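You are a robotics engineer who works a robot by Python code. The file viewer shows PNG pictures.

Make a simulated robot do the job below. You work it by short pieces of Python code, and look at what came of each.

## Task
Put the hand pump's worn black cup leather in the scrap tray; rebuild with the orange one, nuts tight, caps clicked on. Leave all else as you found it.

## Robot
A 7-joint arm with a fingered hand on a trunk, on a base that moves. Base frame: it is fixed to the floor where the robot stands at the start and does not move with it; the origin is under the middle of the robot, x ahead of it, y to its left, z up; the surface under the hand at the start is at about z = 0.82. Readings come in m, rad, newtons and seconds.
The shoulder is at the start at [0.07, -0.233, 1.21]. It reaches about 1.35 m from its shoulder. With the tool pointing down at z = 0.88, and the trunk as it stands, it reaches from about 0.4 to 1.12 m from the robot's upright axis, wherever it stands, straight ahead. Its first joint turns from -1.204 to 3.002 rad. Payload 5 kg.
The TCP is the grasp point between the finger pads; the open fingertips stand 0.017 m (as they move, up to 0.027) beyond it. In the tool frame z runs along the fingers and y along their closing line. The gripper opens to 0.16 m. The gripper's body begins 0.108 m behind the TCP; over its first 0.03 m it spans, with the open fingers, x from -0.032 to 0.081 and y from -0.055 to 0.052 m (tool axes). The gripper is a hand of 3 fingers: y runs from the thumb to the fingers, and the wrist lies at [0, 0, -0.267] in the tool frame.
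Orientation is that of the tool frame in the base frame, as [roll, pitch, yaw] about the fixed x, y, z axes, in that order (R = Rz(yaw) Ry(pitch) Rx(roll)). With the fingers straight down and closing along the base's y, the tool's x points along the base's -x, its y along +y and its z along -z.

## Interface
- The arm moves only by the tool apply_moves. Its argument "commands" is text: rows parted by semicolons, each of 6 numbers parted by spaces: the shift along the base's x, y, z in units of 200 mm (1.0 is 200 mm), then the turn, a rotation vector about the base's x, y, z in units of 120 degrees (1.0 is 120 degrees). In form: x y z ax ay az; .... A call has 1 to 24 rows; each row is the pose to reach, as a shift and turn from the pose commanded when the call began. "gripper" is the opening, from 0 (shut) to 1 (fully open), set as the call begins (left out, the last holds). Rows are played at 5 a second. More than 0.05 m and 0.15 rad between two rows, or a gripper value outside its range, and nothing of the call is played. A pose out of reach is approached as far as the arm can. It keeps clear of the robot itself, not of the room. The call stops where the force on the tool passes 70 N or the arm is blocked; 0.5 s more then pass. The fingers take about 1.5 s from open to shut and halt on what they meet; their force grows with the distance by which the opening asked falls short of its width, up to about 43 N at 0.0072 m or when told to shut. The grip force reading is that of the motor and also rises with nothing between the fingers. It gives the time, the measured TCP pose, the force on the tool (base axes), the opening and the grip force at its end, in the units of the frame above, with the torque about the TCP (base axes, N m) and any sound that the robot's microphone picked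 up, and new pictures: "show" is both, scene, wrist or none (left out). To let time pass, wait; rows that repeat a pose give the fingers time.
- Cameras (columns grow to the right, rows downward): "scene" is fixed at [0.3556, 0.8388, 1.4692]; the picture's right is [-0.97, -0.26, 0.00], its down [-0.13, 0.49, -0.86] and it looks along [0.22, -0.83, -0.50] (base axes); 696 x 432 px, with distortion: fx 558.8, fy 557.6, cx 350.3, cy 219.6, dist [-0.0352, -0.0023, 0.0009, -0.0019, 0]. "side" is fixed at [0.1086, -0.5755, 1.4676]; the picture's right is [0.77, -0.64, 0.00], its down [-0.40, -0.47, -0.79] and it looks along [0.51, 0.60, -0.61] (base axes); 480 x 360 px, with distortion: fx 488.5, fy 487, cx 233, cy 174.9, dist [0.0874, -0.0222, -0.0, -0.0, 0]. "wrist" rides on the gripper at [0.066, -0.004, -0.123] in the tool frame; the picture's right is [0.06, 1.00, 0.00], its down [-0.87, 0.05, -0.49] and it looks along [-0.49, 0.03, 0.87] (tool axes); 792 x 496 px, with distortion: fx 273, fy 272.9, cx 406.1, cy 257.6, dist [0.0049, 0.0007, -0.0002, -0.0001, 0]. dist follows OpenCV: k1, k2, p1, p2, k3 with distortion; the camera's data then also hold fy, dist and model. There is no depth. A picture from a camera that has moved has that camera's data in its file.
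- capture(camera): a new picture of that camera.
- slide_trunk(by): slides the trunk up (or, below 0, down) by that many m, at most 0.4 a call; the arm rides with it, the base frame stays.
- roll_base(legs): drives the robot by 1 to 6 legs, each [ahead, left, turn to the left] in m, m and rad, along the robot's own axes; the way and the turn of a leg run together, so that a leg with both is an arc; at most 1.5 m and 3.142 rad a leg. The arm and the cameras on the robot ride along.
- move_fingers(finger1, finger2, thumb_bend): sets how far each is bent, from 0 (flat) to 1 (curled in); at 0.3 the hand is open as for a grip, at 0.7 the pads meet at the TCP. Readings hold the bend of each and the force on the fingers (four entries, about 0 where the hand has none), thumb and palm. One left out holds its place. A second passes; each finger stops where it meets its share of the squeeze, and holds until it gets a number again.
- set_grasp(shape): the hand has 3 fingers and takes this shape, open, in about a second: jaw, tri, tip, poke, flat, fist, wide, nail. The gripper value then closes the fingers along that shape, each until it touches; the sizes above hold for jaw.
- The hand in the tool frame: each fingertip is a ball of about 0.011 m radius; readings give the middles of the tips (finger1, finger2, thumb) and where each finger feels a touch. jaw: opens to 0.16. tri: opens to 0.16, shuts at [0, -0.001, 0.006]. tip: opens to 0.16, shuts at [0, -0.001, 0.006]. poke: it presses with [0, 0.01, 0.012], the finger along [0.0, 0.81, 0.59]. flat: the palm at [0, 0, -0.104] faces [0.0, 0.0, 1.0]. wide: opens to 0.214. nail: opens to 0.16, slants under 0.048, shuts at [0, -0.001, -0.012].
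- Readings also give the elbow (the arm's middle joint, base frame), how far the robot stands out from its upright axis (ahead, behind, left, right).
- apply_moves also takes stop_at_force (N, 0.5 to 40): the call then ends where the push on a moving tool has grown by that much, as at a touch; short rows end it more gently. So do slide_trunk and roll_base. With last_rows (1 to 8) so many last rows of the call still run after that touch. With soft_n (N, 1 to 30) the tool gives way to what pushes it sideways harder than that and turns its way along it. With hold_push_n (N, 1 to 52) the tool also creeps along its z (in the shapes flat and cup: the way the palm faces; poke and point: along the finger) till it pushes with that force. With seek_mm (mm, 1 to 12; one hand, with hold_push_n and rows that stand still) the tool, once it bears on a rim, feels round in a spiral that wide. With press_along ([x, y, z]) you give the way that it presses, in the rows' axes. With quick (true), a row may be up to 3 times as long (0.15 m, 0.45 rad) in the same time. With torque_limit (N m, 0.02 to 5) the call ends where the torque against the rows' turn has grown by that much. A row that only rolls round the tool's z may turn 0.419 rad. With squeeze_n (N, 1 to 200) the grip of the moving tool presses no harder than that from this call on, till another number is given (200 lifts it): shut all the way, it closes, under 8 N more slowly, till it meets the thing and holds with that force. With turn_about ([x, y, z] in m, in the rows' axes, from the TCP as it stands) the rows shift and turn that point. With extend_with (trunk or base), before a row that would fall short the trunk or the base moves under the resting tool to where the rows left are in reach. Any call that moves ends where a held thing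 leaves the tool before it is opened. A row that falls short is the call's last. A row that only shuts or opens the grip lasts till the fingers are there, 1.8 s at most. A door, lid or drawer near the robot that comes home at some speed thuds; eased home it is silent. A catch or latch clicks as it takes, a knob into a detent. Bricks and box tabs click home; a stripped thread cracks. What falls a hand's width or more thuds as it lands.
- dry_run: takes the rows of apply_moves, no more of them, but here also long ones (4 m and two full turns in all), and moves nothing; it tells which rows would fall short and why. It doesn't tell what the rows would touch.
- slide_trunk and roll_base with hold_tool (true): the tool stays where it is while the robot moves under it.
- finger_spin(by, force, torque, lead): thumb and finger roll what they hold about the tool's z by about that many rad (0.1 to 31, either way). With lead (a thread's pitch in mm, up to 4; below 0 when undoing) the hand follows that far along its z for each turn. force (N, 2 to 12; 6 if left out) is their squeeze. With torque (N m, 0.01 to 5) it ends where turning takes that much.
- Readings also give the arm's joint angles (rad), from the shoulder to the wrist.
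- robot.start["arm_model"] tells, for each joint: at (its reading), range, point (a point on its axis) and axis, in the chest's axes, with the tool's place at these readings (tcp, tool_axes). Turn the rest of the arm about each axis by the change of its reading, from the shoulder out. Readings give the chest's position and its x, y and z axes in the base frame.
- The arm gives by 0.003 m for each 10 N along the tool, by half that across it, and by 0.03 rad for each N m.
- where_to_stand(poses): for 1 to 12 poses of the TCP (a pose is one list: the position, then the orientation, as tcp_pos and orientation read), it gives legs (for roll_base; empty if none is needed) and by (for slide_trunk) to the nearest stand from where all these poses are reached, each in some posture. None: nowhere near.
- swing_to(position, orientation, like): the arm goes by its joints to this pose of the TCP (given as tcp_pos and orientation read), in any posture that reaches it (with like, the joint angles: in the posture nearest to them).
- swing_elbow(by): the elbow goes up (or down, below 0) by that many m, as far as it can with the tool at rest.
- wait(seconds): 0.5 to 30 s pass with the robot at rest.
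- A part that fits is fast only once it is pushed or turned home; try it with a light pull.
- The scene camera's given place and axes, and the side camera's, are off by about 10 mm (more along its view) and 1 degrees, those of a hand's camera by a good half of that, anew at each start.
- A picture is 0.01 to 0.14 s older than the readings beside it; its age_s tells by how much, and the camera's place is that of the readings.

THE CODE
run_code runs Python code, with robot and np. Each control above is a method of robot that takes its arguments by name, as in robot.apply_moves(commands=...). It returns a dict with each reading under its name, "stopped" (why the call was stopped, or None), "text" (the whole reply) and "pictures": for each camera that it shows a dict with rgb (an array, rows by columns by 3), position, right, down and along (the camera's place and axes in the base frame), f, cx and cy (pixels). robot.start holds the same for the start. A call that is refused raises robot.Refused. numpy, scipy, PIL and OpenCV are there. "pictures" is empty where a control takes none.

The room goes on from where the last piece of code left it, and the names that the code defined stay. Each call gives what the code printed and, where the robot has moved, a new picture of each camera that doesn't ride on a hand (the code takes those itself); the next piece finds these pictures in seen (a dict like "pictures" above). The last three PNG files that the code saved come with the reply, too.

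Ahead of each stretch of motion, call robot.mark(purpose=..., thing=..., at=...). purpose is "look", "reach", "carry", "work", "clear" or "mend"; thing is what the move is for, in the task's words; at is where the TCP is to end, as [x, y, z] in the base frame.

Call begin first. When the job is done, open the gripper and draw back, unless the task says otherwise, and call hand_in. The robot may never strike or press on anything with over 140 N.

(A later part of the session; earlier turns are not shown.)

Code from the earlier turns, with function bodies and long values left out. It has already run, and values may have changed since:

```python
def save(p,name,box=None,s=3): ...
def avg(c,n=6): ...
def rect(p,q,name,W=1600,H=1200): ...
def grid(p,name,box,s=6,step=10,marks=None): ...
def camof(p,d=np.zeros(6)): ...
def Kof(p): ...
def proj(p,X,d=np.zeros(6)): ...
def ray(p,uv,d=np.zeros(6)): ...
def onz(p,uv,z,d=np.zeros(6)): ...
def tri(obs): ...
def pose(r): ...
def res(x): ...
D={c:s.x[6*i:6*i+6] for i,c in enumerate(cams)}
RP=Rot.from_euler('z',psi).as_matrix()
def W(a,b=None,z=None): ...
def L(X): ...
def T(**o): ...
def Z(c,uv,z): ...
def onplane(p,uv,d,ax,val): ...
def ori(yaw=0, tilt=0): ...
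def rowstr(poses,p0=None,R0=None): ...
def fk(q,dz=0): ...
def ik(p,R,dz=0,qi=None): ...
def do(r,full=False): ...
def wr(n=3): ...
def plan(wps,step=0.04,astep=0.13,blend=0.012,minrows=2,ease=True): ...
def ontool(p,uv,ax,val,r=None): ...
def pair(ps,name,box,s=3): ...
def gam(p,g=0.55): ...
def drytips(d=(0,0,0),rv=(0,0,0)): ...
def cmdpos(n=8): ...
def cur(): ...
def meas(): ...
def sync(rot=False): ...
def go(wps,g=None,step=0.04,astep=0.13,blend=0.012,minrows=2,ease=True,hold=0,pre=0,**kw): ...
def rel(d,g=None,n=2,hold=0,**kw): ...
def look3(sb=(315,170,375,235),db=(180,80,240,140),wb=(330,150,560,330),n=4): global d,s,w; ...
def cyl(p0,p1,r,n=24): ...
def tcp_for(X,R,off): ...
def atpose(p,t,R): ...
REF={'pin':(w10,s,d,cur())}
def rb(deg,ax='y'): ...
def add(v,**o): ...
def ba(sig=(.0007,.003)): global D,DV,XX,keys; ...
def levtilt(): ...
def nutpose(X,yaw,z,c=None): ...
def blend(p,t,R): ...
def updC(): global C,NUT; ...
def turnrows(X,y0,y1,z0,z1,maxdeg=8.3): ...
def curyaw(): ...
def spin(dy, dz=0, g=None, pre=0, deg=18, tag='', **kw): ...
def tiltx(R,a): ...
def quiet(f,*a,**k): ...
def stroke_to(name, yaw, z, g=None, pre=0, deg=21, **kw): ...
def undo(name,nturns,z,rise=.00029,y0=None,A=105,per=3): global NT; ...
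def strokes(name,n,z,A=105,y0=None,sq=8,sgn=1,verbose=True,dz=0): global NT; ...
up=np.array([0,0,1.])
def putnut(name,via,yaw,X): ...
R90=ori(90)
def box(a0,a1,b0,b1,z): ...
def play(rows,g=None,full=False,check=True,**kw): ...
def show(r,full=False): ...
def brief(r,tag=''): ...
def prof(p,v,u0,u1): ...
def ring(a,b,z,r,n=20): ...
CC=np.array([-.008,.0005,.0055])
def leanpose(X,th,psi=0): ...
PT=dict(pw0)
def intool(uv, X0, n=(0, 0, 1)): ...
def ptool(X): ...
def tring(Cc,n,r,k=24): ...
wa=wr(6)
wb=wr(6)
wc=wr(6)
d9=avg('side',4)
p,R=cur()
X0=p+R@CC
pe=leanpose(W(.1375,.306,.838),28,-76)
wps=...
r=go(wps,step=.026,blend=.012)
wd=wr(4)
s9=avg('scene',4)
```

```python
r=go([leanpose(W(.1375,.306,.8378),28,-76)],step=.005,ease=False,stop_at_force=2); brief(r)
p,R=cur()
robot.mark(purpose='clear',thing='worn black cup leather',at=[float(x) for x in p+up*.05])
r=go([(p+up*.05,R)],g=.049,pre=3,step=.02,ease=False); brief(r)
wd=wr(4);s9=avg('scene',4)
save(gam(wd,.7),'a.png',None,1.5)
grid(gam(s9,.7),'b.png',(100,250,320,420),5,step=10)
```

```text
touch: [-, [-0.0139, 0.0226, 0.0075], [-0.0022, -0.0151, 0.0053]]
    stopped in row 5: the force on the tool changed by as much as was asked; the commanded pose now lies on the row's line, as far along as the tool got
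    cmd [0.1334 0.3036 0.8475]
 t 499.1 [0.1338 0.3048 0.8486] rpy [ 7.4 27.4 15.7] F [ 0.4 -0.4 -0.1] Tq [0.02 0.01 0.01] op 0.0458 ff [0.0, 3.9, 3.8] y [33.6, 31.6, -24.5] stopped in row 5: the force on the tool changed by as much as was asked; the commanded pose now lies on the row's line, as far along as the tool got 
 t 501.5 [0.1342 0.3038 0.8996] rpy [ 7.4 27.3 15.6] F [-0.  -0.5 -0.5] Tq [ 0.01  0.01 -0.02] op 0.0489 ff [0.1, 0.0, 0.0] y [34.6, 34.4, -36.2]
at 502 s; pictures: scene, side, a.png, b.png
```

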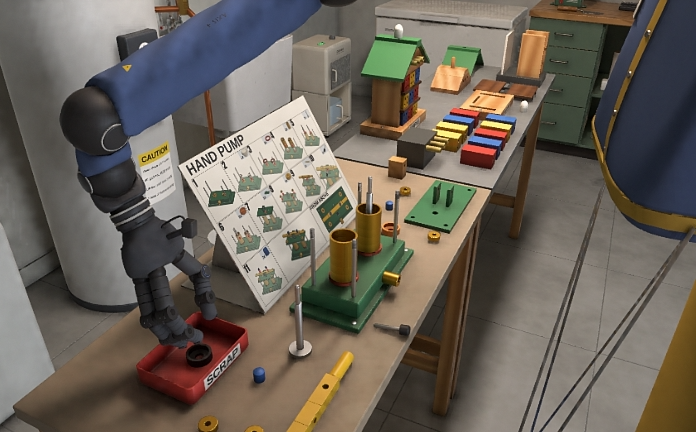

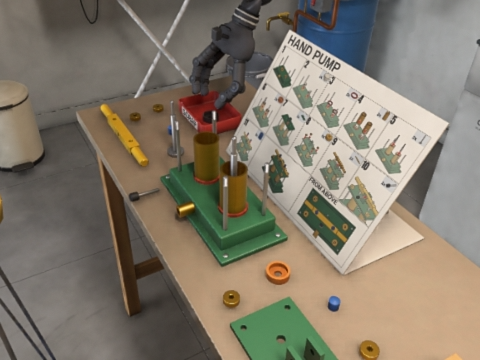

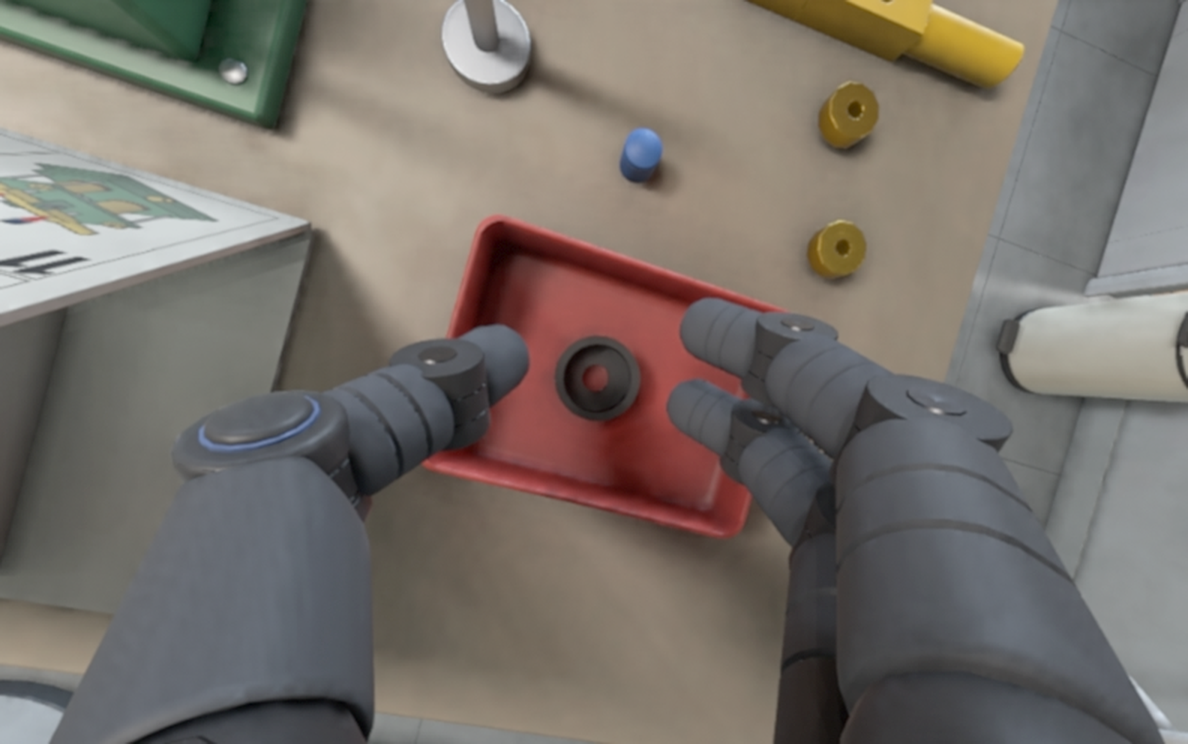

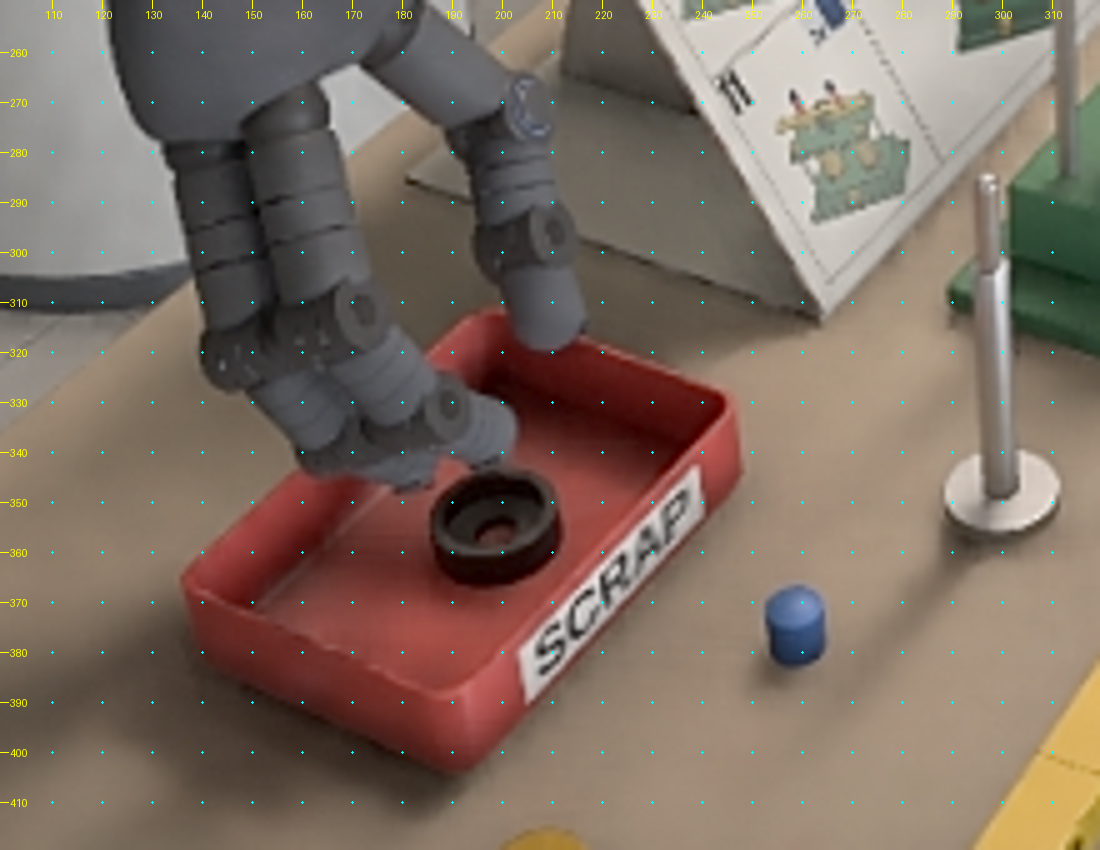

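```python
robot.mark(purpose='reach',thing='orange cup leather',at=[float(x) for x in W(.0095,-.2,.825)])
wps=[leanpose(W(.11,.29,.96),22,-66),(W(.045,.22,1.04),ori(50,0)),(W(.01,.08,1.062),ori(75)),(W(.008,-.10,1.06),R90),(W(.0095,-.19,1.0),R90),(W(.0095,-.2,.92),R90)]
r=go(wps,step=.04,blend=.02); brief(r)
r=do(robot.set_grasp(shape='nail')); brief(r)
r=go([(W(.0095,-.2,.862),R90)],g=.044,step=.014,squeeze_n=5); brief(r); print(r['fingertips'])
we=wr(6);d9=avg('side',6);s9=avg('scene',6)
grid(gam(we,.7),'a.png',(300,150,520,330),5,step=10,marks=proj(we,ring(.007,-.2,.8333,.0203),D['wrist']))
grid(gam(d9,.7),'b.png',(220,170,350,300),7,step=10)
grid(gam(s9,.7),'c.png',(350,150,450,250),8,step=10)
```

```text
t 506.8 [ 0.0085 -0.1992  0.9203] rpy [ 0.4  0.3 89.9] F [ 0.2  0.2 -0.7] Tq [ 0.01 -0.02 -0.01] op 0.0489 ff [0.0, 0.1, 0.0] y [34.6, 34.4, -36.2]  
 t 507.7 [ 0.0085 -0.1992  0.9202] rpy [ 0.4  0.3 89.9] F [ 0.  -0.6  0.7] Tq [0.02 0.02 0.03] op 0.1509 ff [0.1, 0.0, 0.0] y [89.5, 89.5, -88.7]  
 t 509.5 [ 0.009  -0.2001  0.8617] rpy [ 0.4  0.3 89.9] F [1.  0.1 0.6] Tq [ 0.01 -0.01 -0.02] op 0.0687 ff [0.0, 0.1, 0.1] y [36.6, 37.0, -52.8]  
[[0.015, 0.0366, -0.0066], [-0.015, 0.037, -0.0069], [0.0001, -0.0528, 0.0045]]
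at 510 s; pictures: scene, side, a.png, b.png, c.png
```

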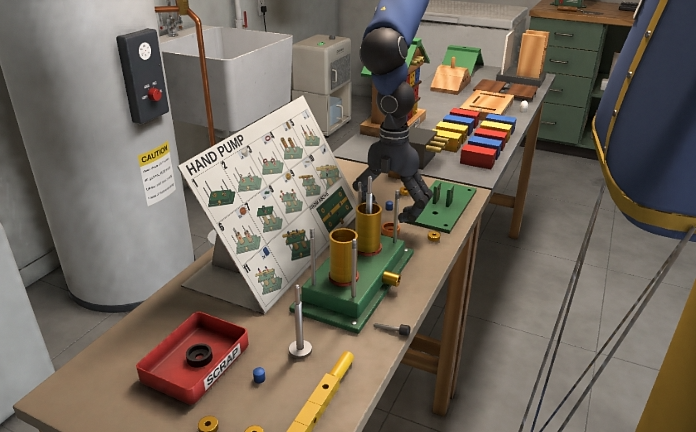

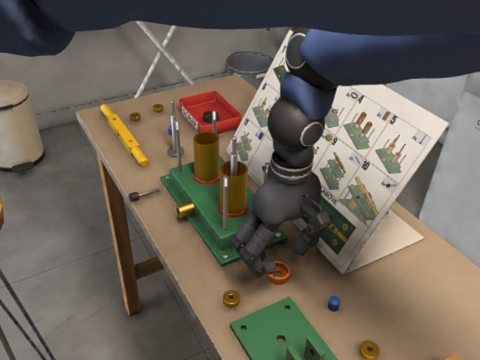

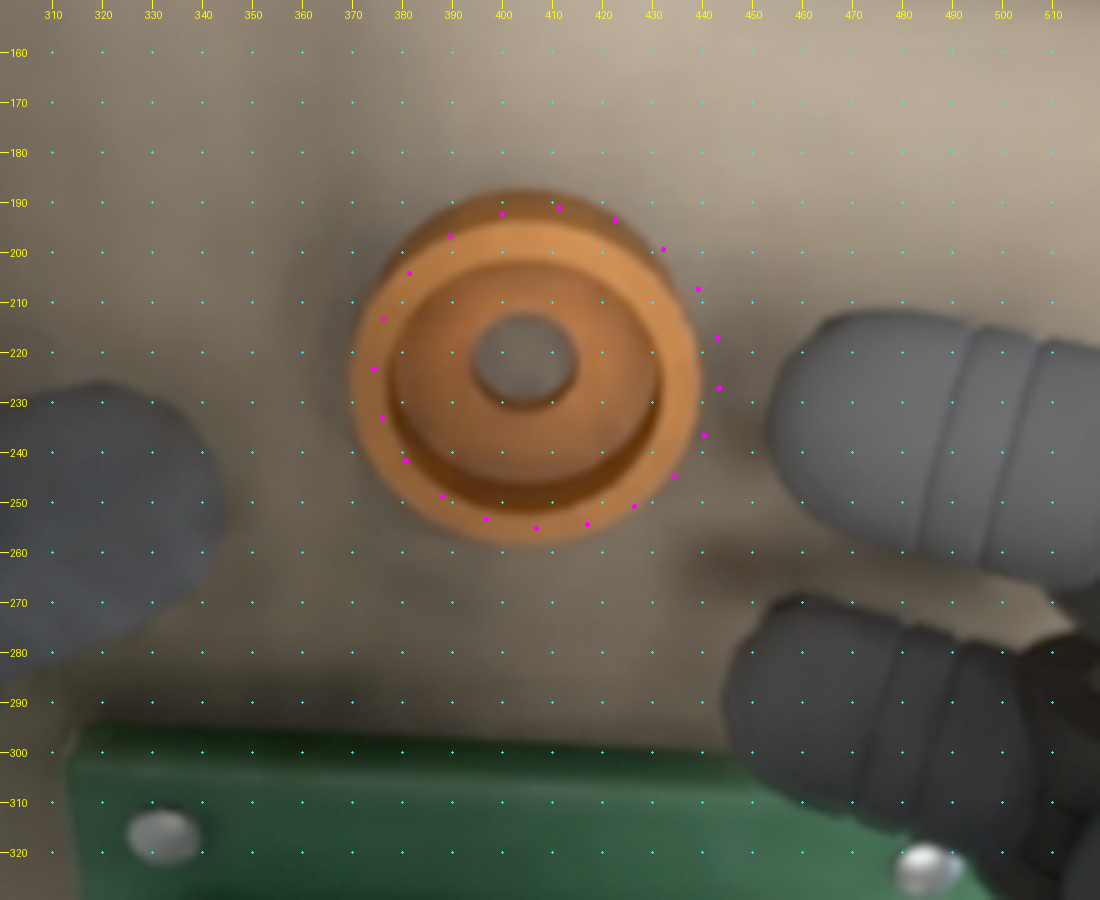

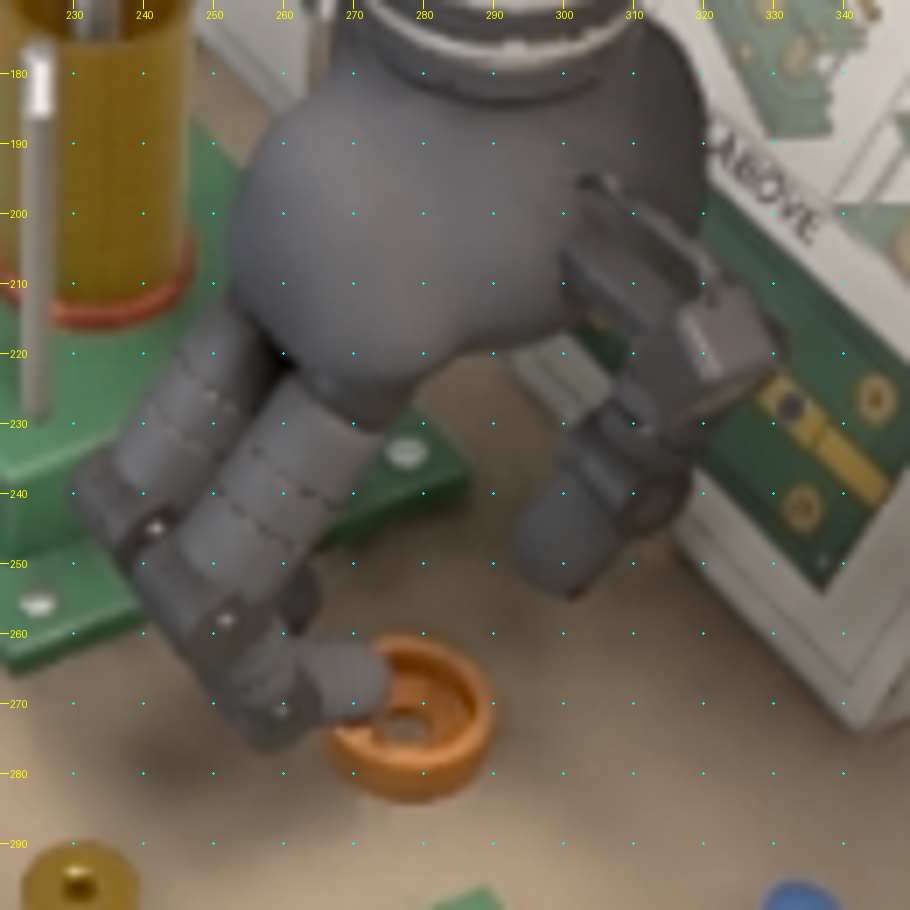

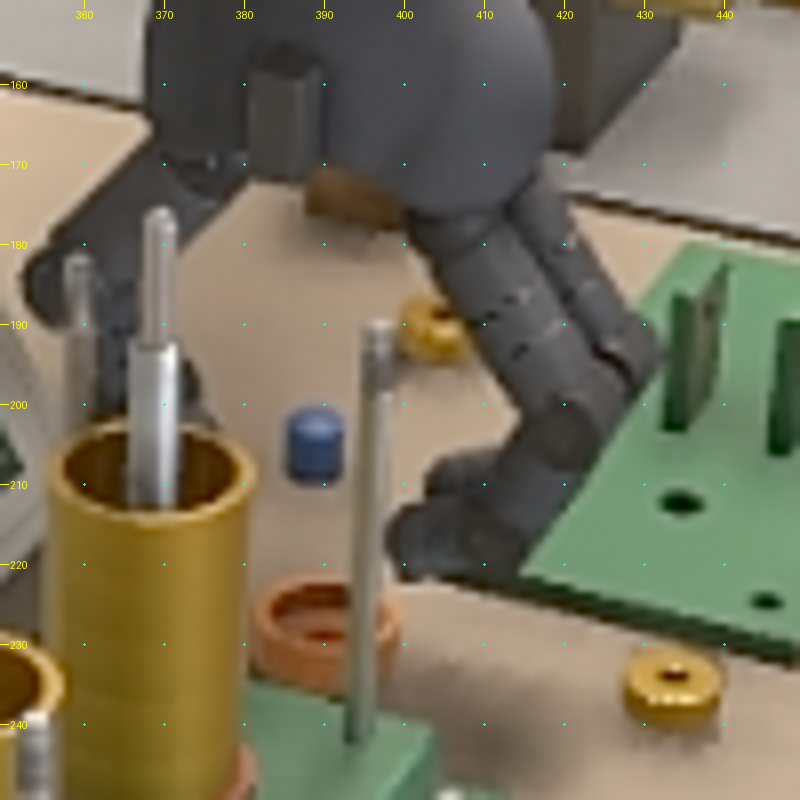

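```python
p,R=cur()
e=intool([[369.5,226],[439.6,226.5],[404.5,193.5],[404.5,258.5]],.862-.8333);print(e)
Xo=p+R@np.array([e[2:,0].mean(),e[:2,1].mean(),e[0,2]]);print(L(Xo))
print(intool([[474,235],[464,291],[321,250]],-.012))
print(robot.dry_run(commands='0 0 0 0 0 0')['text'], p)
print(REF['NL'][1]['text'] if isinstance(REF['NL'],tuple) and isinstance(REF['NL'][1],dict) and 'text' in REF['NL'][1] else type(REF['NL']))
```

```text
[[-0.0023 -0.0201  0.0287]
 [ 0.0002  0.0212  0.0287]
 [ 0.0186 -0.0007  0.0287]
 [-0.0231  0.0019  0.0287]]
[ 0.009  -0.1978  0.8333]
[[ 0.0147  0.0303 -0.012 ]
 [-0.0157  0.0312 -0.012 ]
 [ 0.0027 -0.037  -0.012 ]]
every row is in reach
fingertips at the last pose, as now bent (base frame): [[0.494, -0.218, 0.873], [0.5, -0.188, 0.873], [0.564, -0.216, 0.872]] [ 0.5295 -0.2093  0.862 ]
<class 'tuple'>
at 510 s; pictures: scene, side
```

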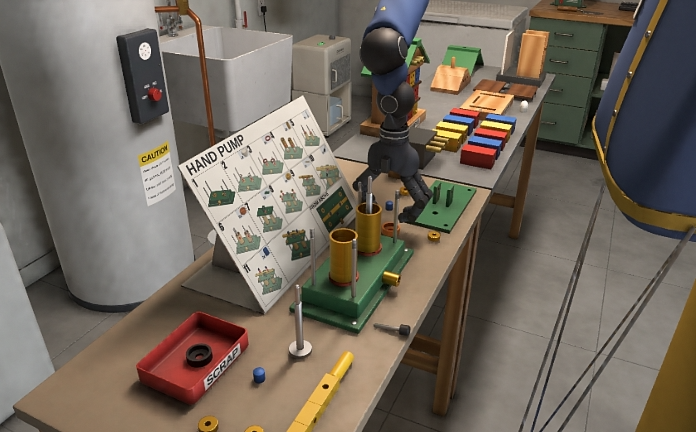

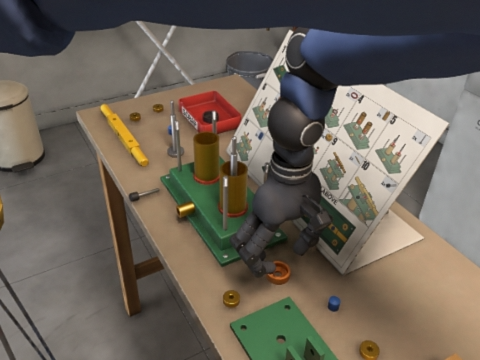

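```python
r=go([(W(.0115,-.1983,.85),R90),(W(.0115,-.1983,.8245),R90)],step=.012,blend=.004); brief(r)
r=rel([0,0,-.007],n=3,stop_at_force=2.5); brief(r); print(r['fingertips'])
we=wr(6)
grid(gam(we,.7),'a.png',(320,190,500,340),6,step=10)
```

```text
t 511.3 [ 0.0126 -0.1979  0.824 ] rpy [ 0.4  0.3 89.9] F [-0.4 -0.5  0.5] Tq [0.   0.03 0.  ] op 0.0422 ff [0.0, 0.1, 0.0] y [31.7, 32.5, -33.5]  
    touch: [-, [-0.0209, 0.0251, -0.0009], -]
    stopped in row 3: the force on the tool changed by as much as was asked; the commanded pose now lies on the row's line, as far along as the tool got
    cmd [ 0.0114 -0.1983  0.8194]
 t 512.6 [ 0.0123 -0.1989  0.8186] rpy [ 0.4  0.3 89.9] F [0.2 1.4 0.3] Tq [-0.    0.01  0.  ] op 0.043 ff [0.0, 0.5, 0.0] y [33.1, 32.5, -33.5] stopped in row 3: the force on the tool changed by as much as was asked; the commanded pose now lies on the row's line, as far along as the tool got 
[[0.0155, 0.0331, -0.0111], [-0.015, 0.0325, -0.0125], [-0.0001, -0.0335, -0.0136]]
at 513 s; pictures: scene, side, a.png
```

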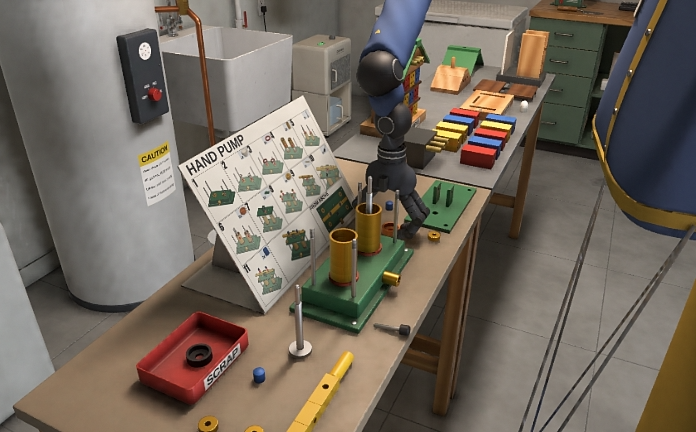

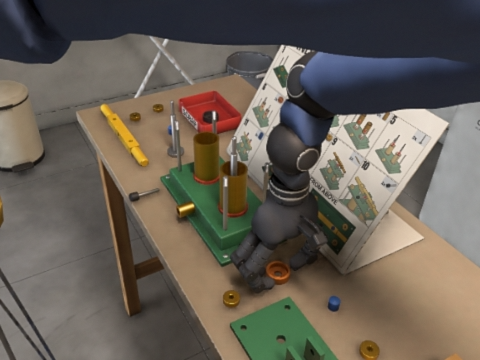

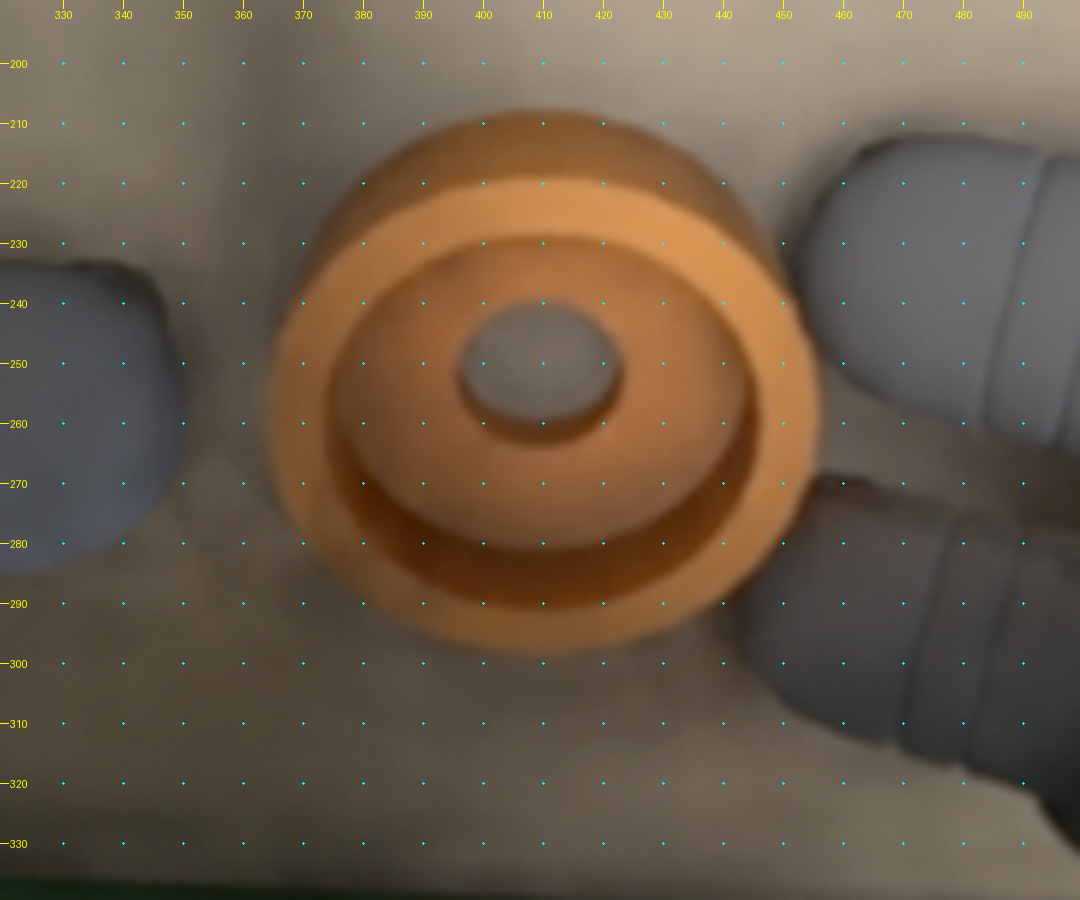

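```python
r=rel([0,0,0],g=.024,n=6,squeeze_n=6); brief(r); print(r['fingertips'])
wf=wr(4)
robot.mark(purpose='carry',thing='orange cup leather',at=[float(x) for x in W(.005,.22,.87)])
r=rel([0,0,.016],n=3,hold=1); brief(r); print(r['fingertips'])
wg=wr(6);d9=avg('side',6)
pair([gam(wf,.7),gam(wg,.7)],'a.png',(340,195,480,320),5)
grid(gam(d9,.7),'b.png',(235,220,325,300),9,step=10)
```

```text
mean force: [0.07, 0.08, 0.28]
    touch: [[0.0107, 0.0171, -0.012], [-0.0089, 0.0179, -0.0116], [0.0001, -0.0189, -0.0127]]
 t 514.6 [ 0.0121 -0.199   0.8186] rpy [ 0.4  0.3 89.9] F [ 0.1 -0.1 -0.7] Tq [ 0.02 -0.03 -0.03] op 0.0309 ff [2.3, 1.3, 3.6] y [25.8, 24.8, -29.2]  
[[0.0153, 0.0258, -0.0113], [-0.0153, 0.0248, -0.0116], [-0.0003, -0.0292, -0.0124]]
    touch: [[0.0101, 0.0161, -0.0125], [-0.0083, 0.0176, -0.0118], [-0.0001, -0.0189, -0.0136]]
 t 515.5 [ 0.011  -0.1979  0.8359] rpy [ 0.4  0.3 89.9] F [ 0.2 -0.5  1. ] Tq [ 0.01 -0.02  0.01] op 0.0309 ff [2.1, 1.4, 3.6] y [25.8, 24.8, -29.2]  
[[0.0153, 0.0258, -0.0113], [-0.0153, 0.0248, -0.0116], [-0.0003, -0.0292, -0.0124]]
at 516 s; pictures: scene, side, a.png, b.png
```

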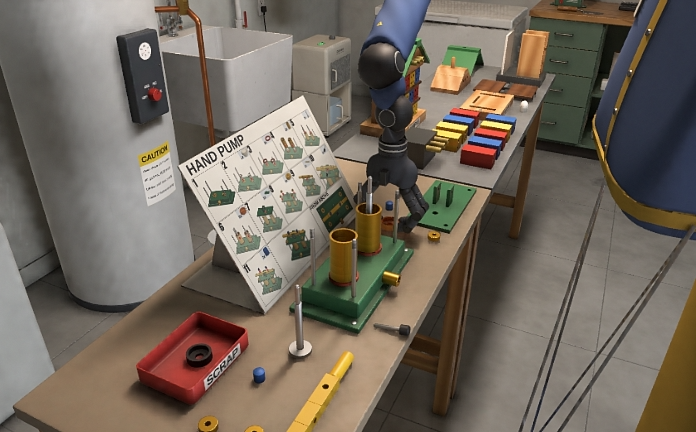

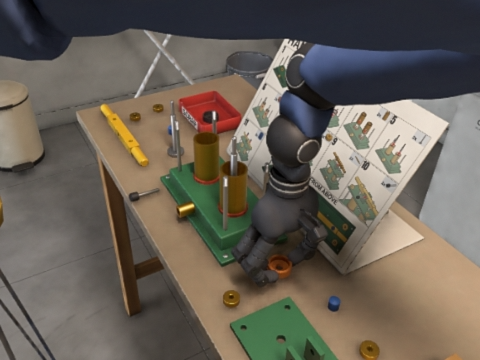

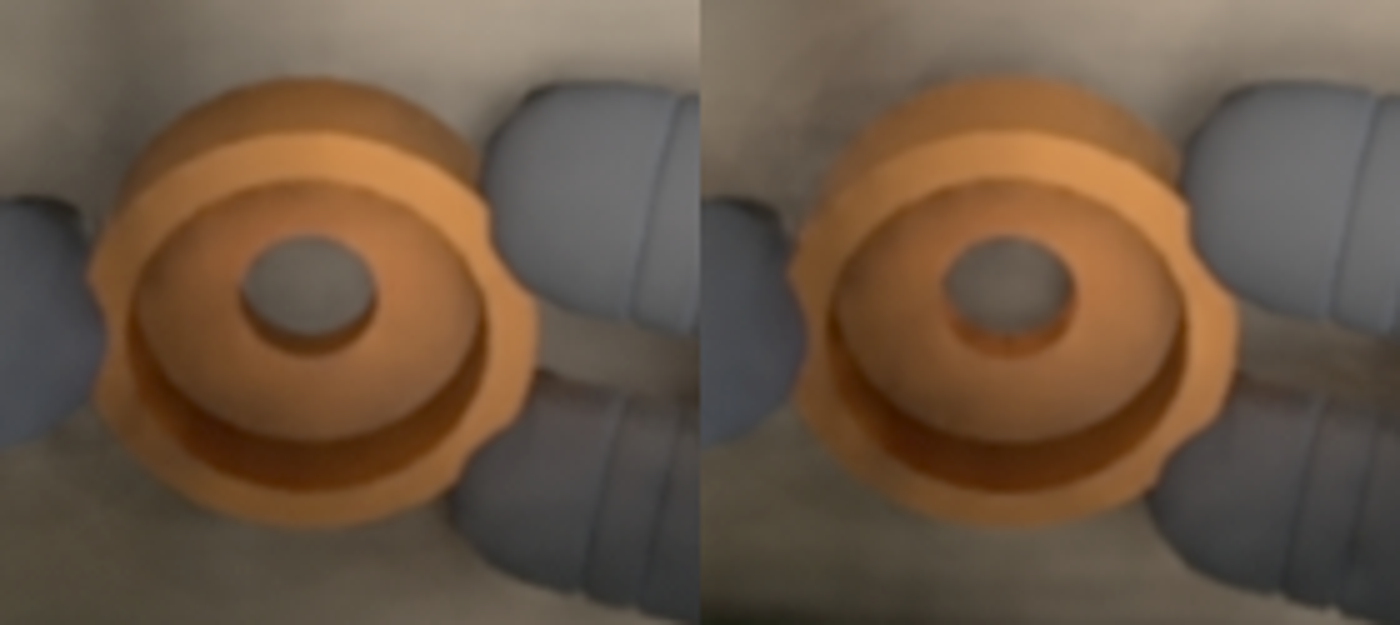

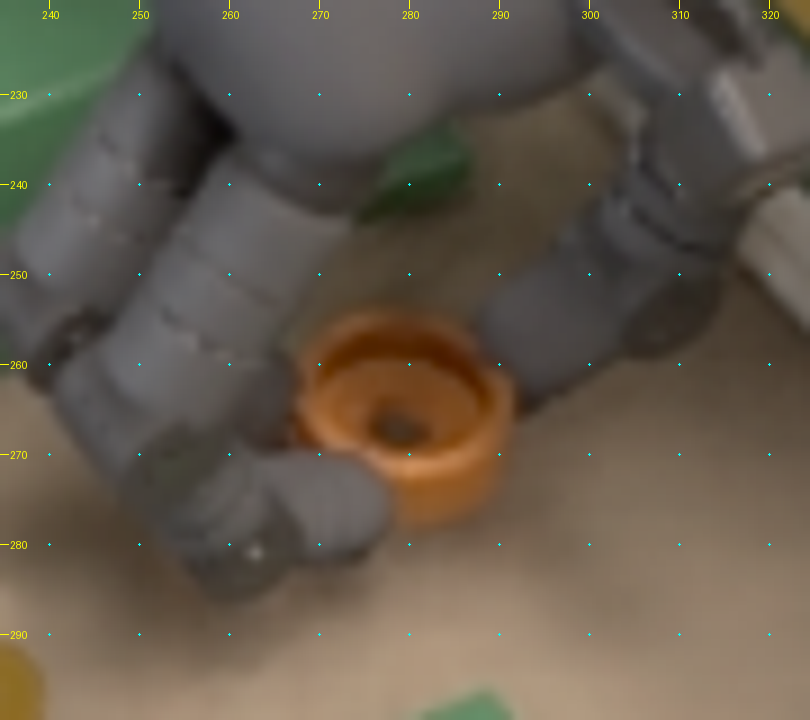

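```python
H=intool([[401.7,252]],-.001);print('hole',H, intool([[402,261]],-.0138))
tipA=onz(wc,[340+(1057-750)/5,200+279/5],.9548,D['wrist']);print('tip',L(tipA))
sc=avg('scene',6);sd=avg('side',6)
print('tip scene',L(onz(sc,[297,285.3],.9548,D['scene'])))
PA,PB=.002,.2205
pe=W(PA,PB,.9660)-R90@np.array([H[0],H[1],0]);print(L(pe))
robot.mark(purpose='carry',thing='orange cup leather',at=[float(x) for x in pe-up*.095])
r=go([(W(.011,-.195,.97),R90),(W(.01,-.14,1.046),R90),(W(.004,.10,1.046),R90),(pe+up*.05+RP@np.array([0,-.02,0]),R90),(pe+up*.02,R90),(pe,R90)],step=.034,blend=.018); brief(r)
wh=wr(6);s9=avg('scene',6);d9=avg('side',6)
pair([gam(wg,.7),gam(wh,.7)],'a.png',(340,175,480,320),5)
grid(gam(s9,.7),'b.png',(265,245,335,325),10,step=5)
grid(gam(d9,.7),'c.png',(140,70,210,140),10,step=5)
```

```text
hole [-0.002  -0.0005 -0.001 ] [ 0.0005 -0.0003 -0.0138]
tip [0.0031 0.2184 0.9548]
tip scene [0.0012 0.2168 0.9548]
[0.0015 0.2185 0.966 ]
    touch: [[0.0101, 0.0164, -0.0097], [-0.0092, 0.0179, -0.0091], [-0.0001, -0.0189, -0.0131]]
 t 520.0 [0.0006 0.2185 0.9665] rpy [ 0.4  0.4 89.7] F [ 0.6 -0.4  0.5] Tq [-0.02  0.03  0.02] op 0.0302 ff [3.2, 2.1, 5.2] y [23.1, 24.8, -29.2]
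at 520 s; pictures: scene, side, a.png, b.png, c.png
```

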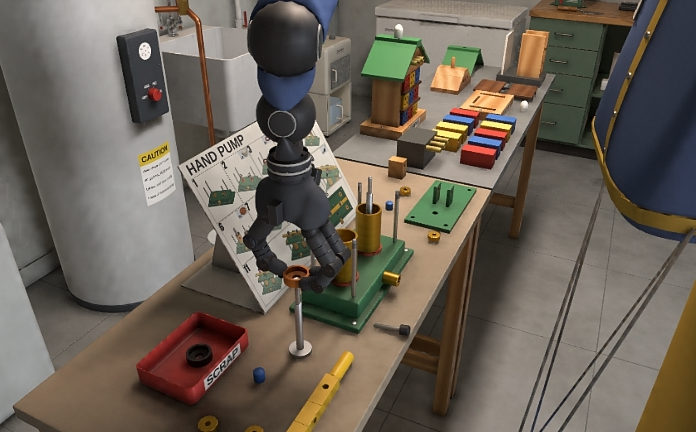

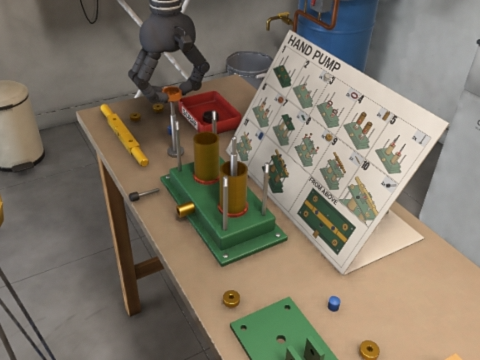

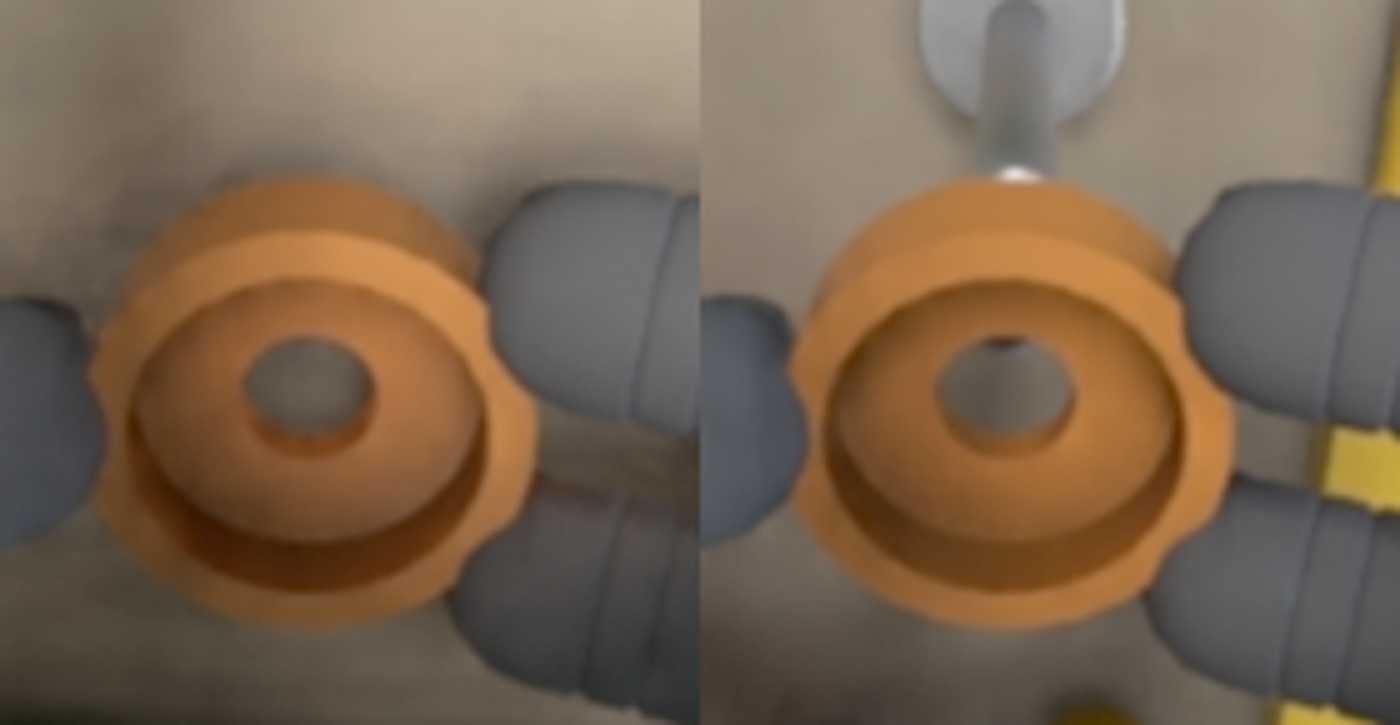

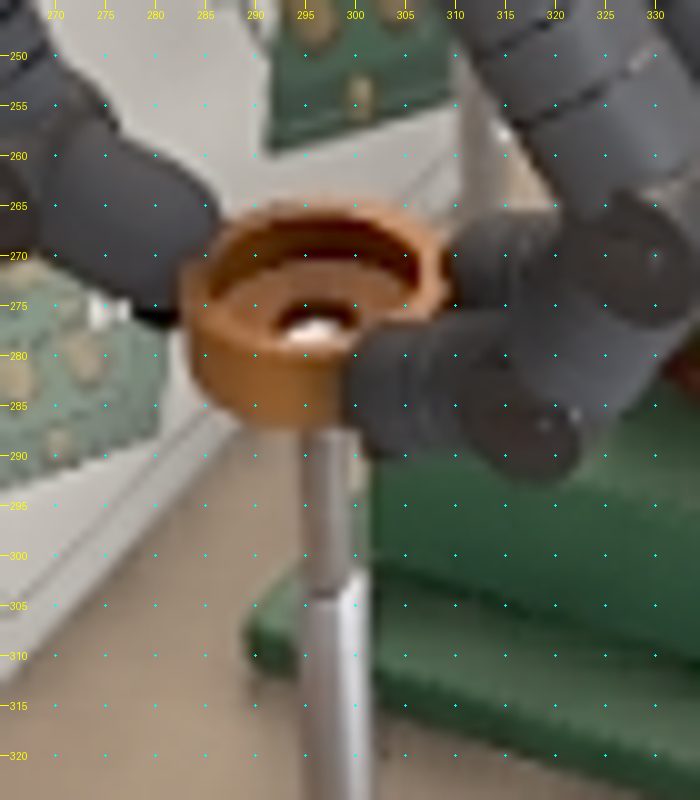

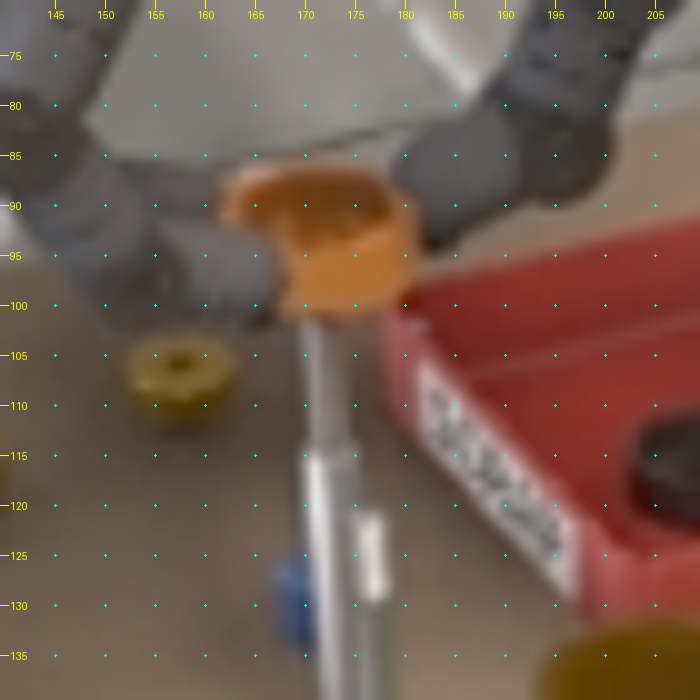

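```python
print(intool([[400.6,245]],.0117+.001),intool([[403.5,175.0+5/5]],.9665-.8268),intool([[403.2,208.7]],.9665-.9223))
Hh=intool([[401.2,254.5]],-.005);print('hole top',Hh)
p,R=cur()
r=go([(p-up*.036,R)],step=.007,stop_at_force=2); brief(r)
wi=wr(8);s9=avg('scene',8);d9=avg('side',8)
grid(gam(wi,.7),'a.png',(360,200,445,305),10,step=5)
grid(gam(s9,.7),'b.png',(270,270,325,330),12,step=5)
grid(gam(d9,.7),'c.png',(150,85,200,140),12,step=5)
```

```text
[-0.0053 -0.0012  0.0127] [ 0.0012 -0.0018  0.1397] [ 0.0041 -0.0008  0.0442]
hole top [-0.0012 -0.0007 -0.005 ]
    touch: [[0.01, 0.0173, -0.0098], [-0.0082, 0.0175, -0.0098], [-0.0002, -0.0193, -0.0123]]
 t 522.0 [0.0018 0.2179 0.9301] rpy [ 0.4  0.3 89.9] F [-0.2 -0.9  1.1] Tq [-0.02 -0.01  0.  ] op 0.0302 ff [3.0, 2.0, 5.0] y [23.1, 24.8, -29.2]
at 522 s; pictures: scene, side, a.png, b.png, c.png
```

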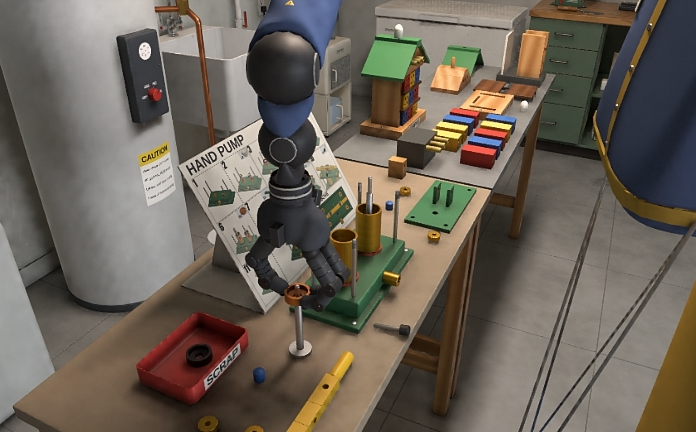

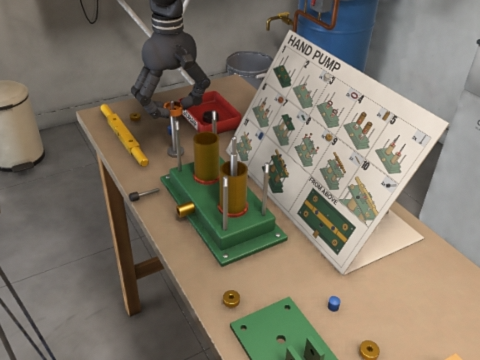

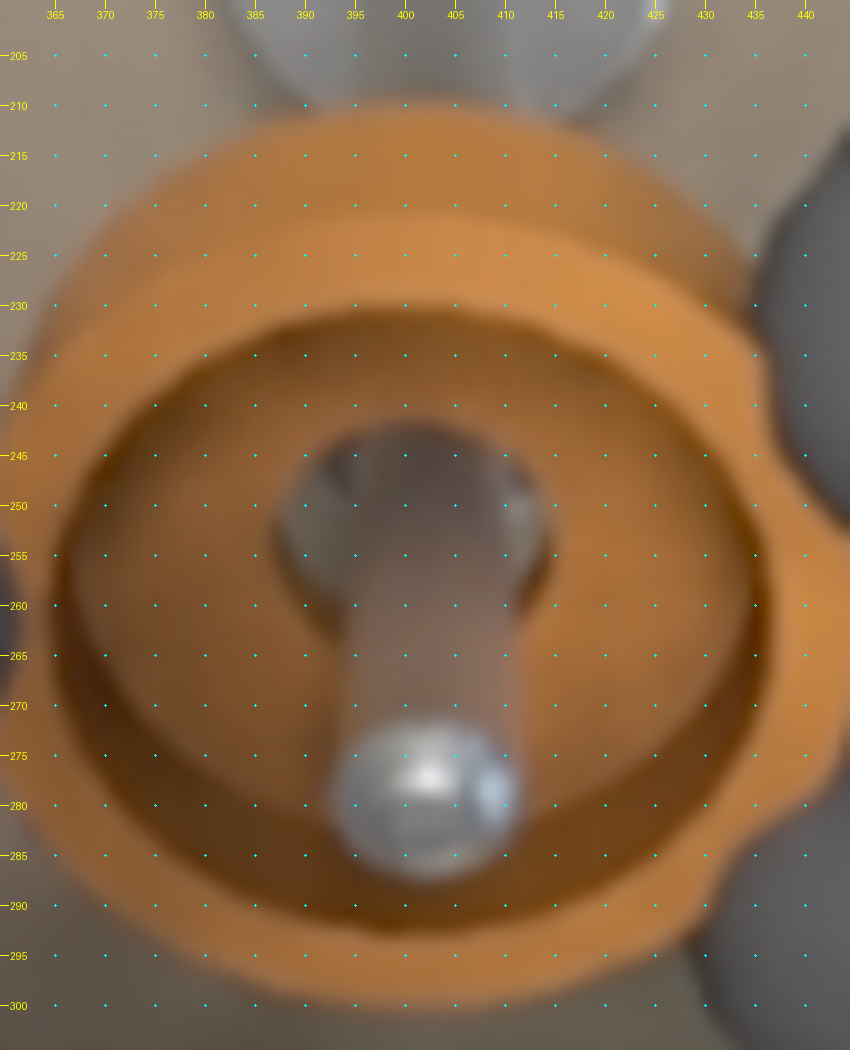

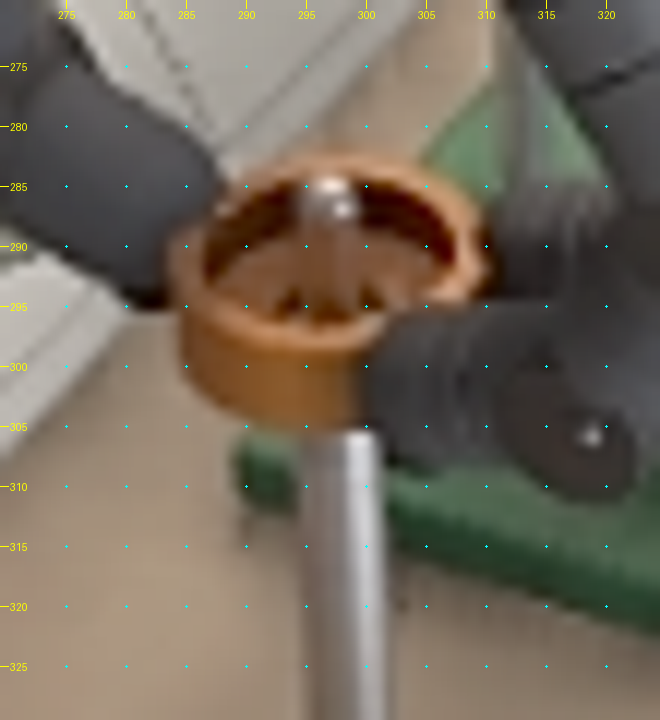

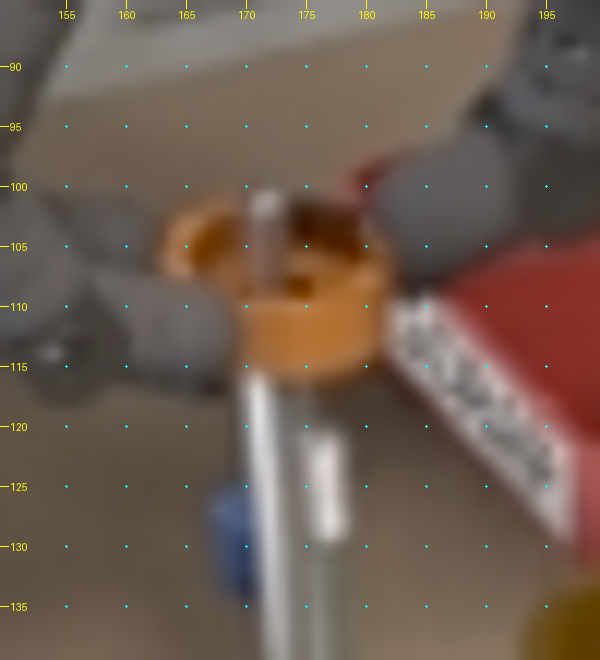

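```python
zc=.930
print('tip',intool([[402.2,279.3]],zc-.9548+.0025),intool([[402.2,281.5]],zc-.9548))
print('hole',intool([[400.8,241.6],[386.7,254.3],[414.8,254.8]],-.005))
print('rim',intool([[400.8,221.2],[400.6,300.3],[400.6,229.8],[400.6,293]],-.014))
print('bottom',intool([[400.8,209.3]],-.001))
print('shoulder',intool([[392,245],[394.5,249.5],[412,247],[410,249.5]],zc-.9223))
im=gam(wi,.5);grid(im,'a.png',(380,232,425,272),20,step=5,marks=ptool(tring(np.array([-.0012,0,zc-.9223]),[0,0,1],.0058)))
grid(gam(wi,.6),'b.png',(370,165,435,215),12,step=5)
```

```text
tip [-0.0037  0.0002 -0.0223] [-0.0031  0.0002 -0.0248]
hole [[ 0.0058 -0.0013 -0.005 ]
 [-0.0015 -0.0077 -0.005 ]
 [-0.0009  0.0059 -0.005 ]]
rim [[ 0.0199 -0.0019 -0.014 ]
 [-0.0221  0.0003 -0.014 ]
 [ 0.0159 -0.0017 -0.014 ]
 [-0.0176  0.0001 -0.014 ]]
bottom [ 0.0203 -0.0022 -0.001 ]
shoulder [[-0.003  -0.0057  0.0077]
 [-0.0056 -0.0043  0.0077]
 [-0.0035  0.0049  0.0077]
 [-0.005   0.0039  0.0077]]
at 522 s; pictures: a.png, b.png
```

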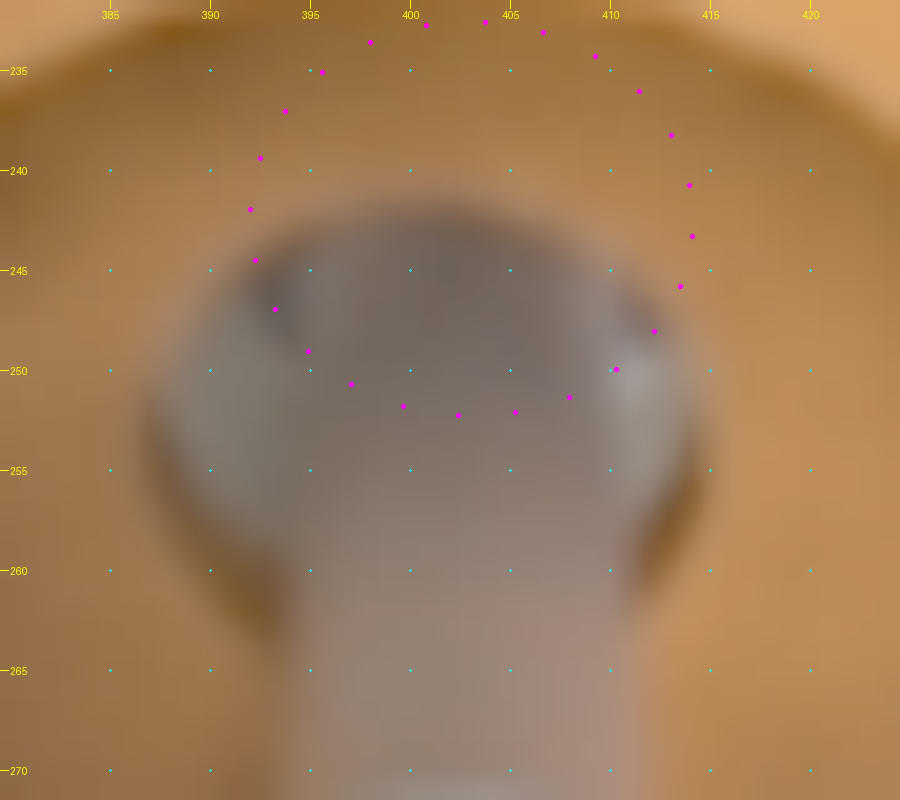

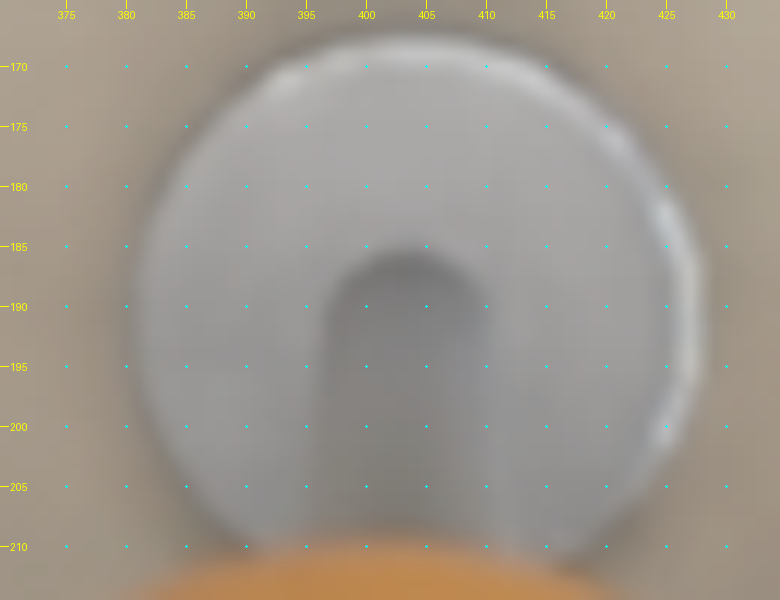

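```python
p,R=cur();d=RP@np.array([-.0008,.0008,0])
r=go([(p+d-up*.003,R),(p+d-up*.020,R)],step=.003,blend=0,ease=False,stop_at_force=1.8); brief(r)
wj=wr(6);s9=avg('scene',6)
pair([gam(wi,.7),gam(wj,.7)],'a.png',(355,200,450,325),7)
grid(gam(s9,.7),'b.png',(270,275,325,365),9,step=5)
```

```text
touch: [[0.0099, 0.0168, -0.0097], [-0.0088, 0.018, -0.0097], [-0.0003, -0.0185, -0.0129]]
 t 523.9 [0.0009 0.2189 0.9092] rpy [ 0.4  0.3 89.9] F [ 0.2  0.6 -0.1] Tq [ 0.02 -0.01  0.02] op 0.0302 ff [3.1, 2.1, 4.9] y [23.1, 24.8, -29.2]
at 524 s; pictures: scene, side, a.png, b.png
```

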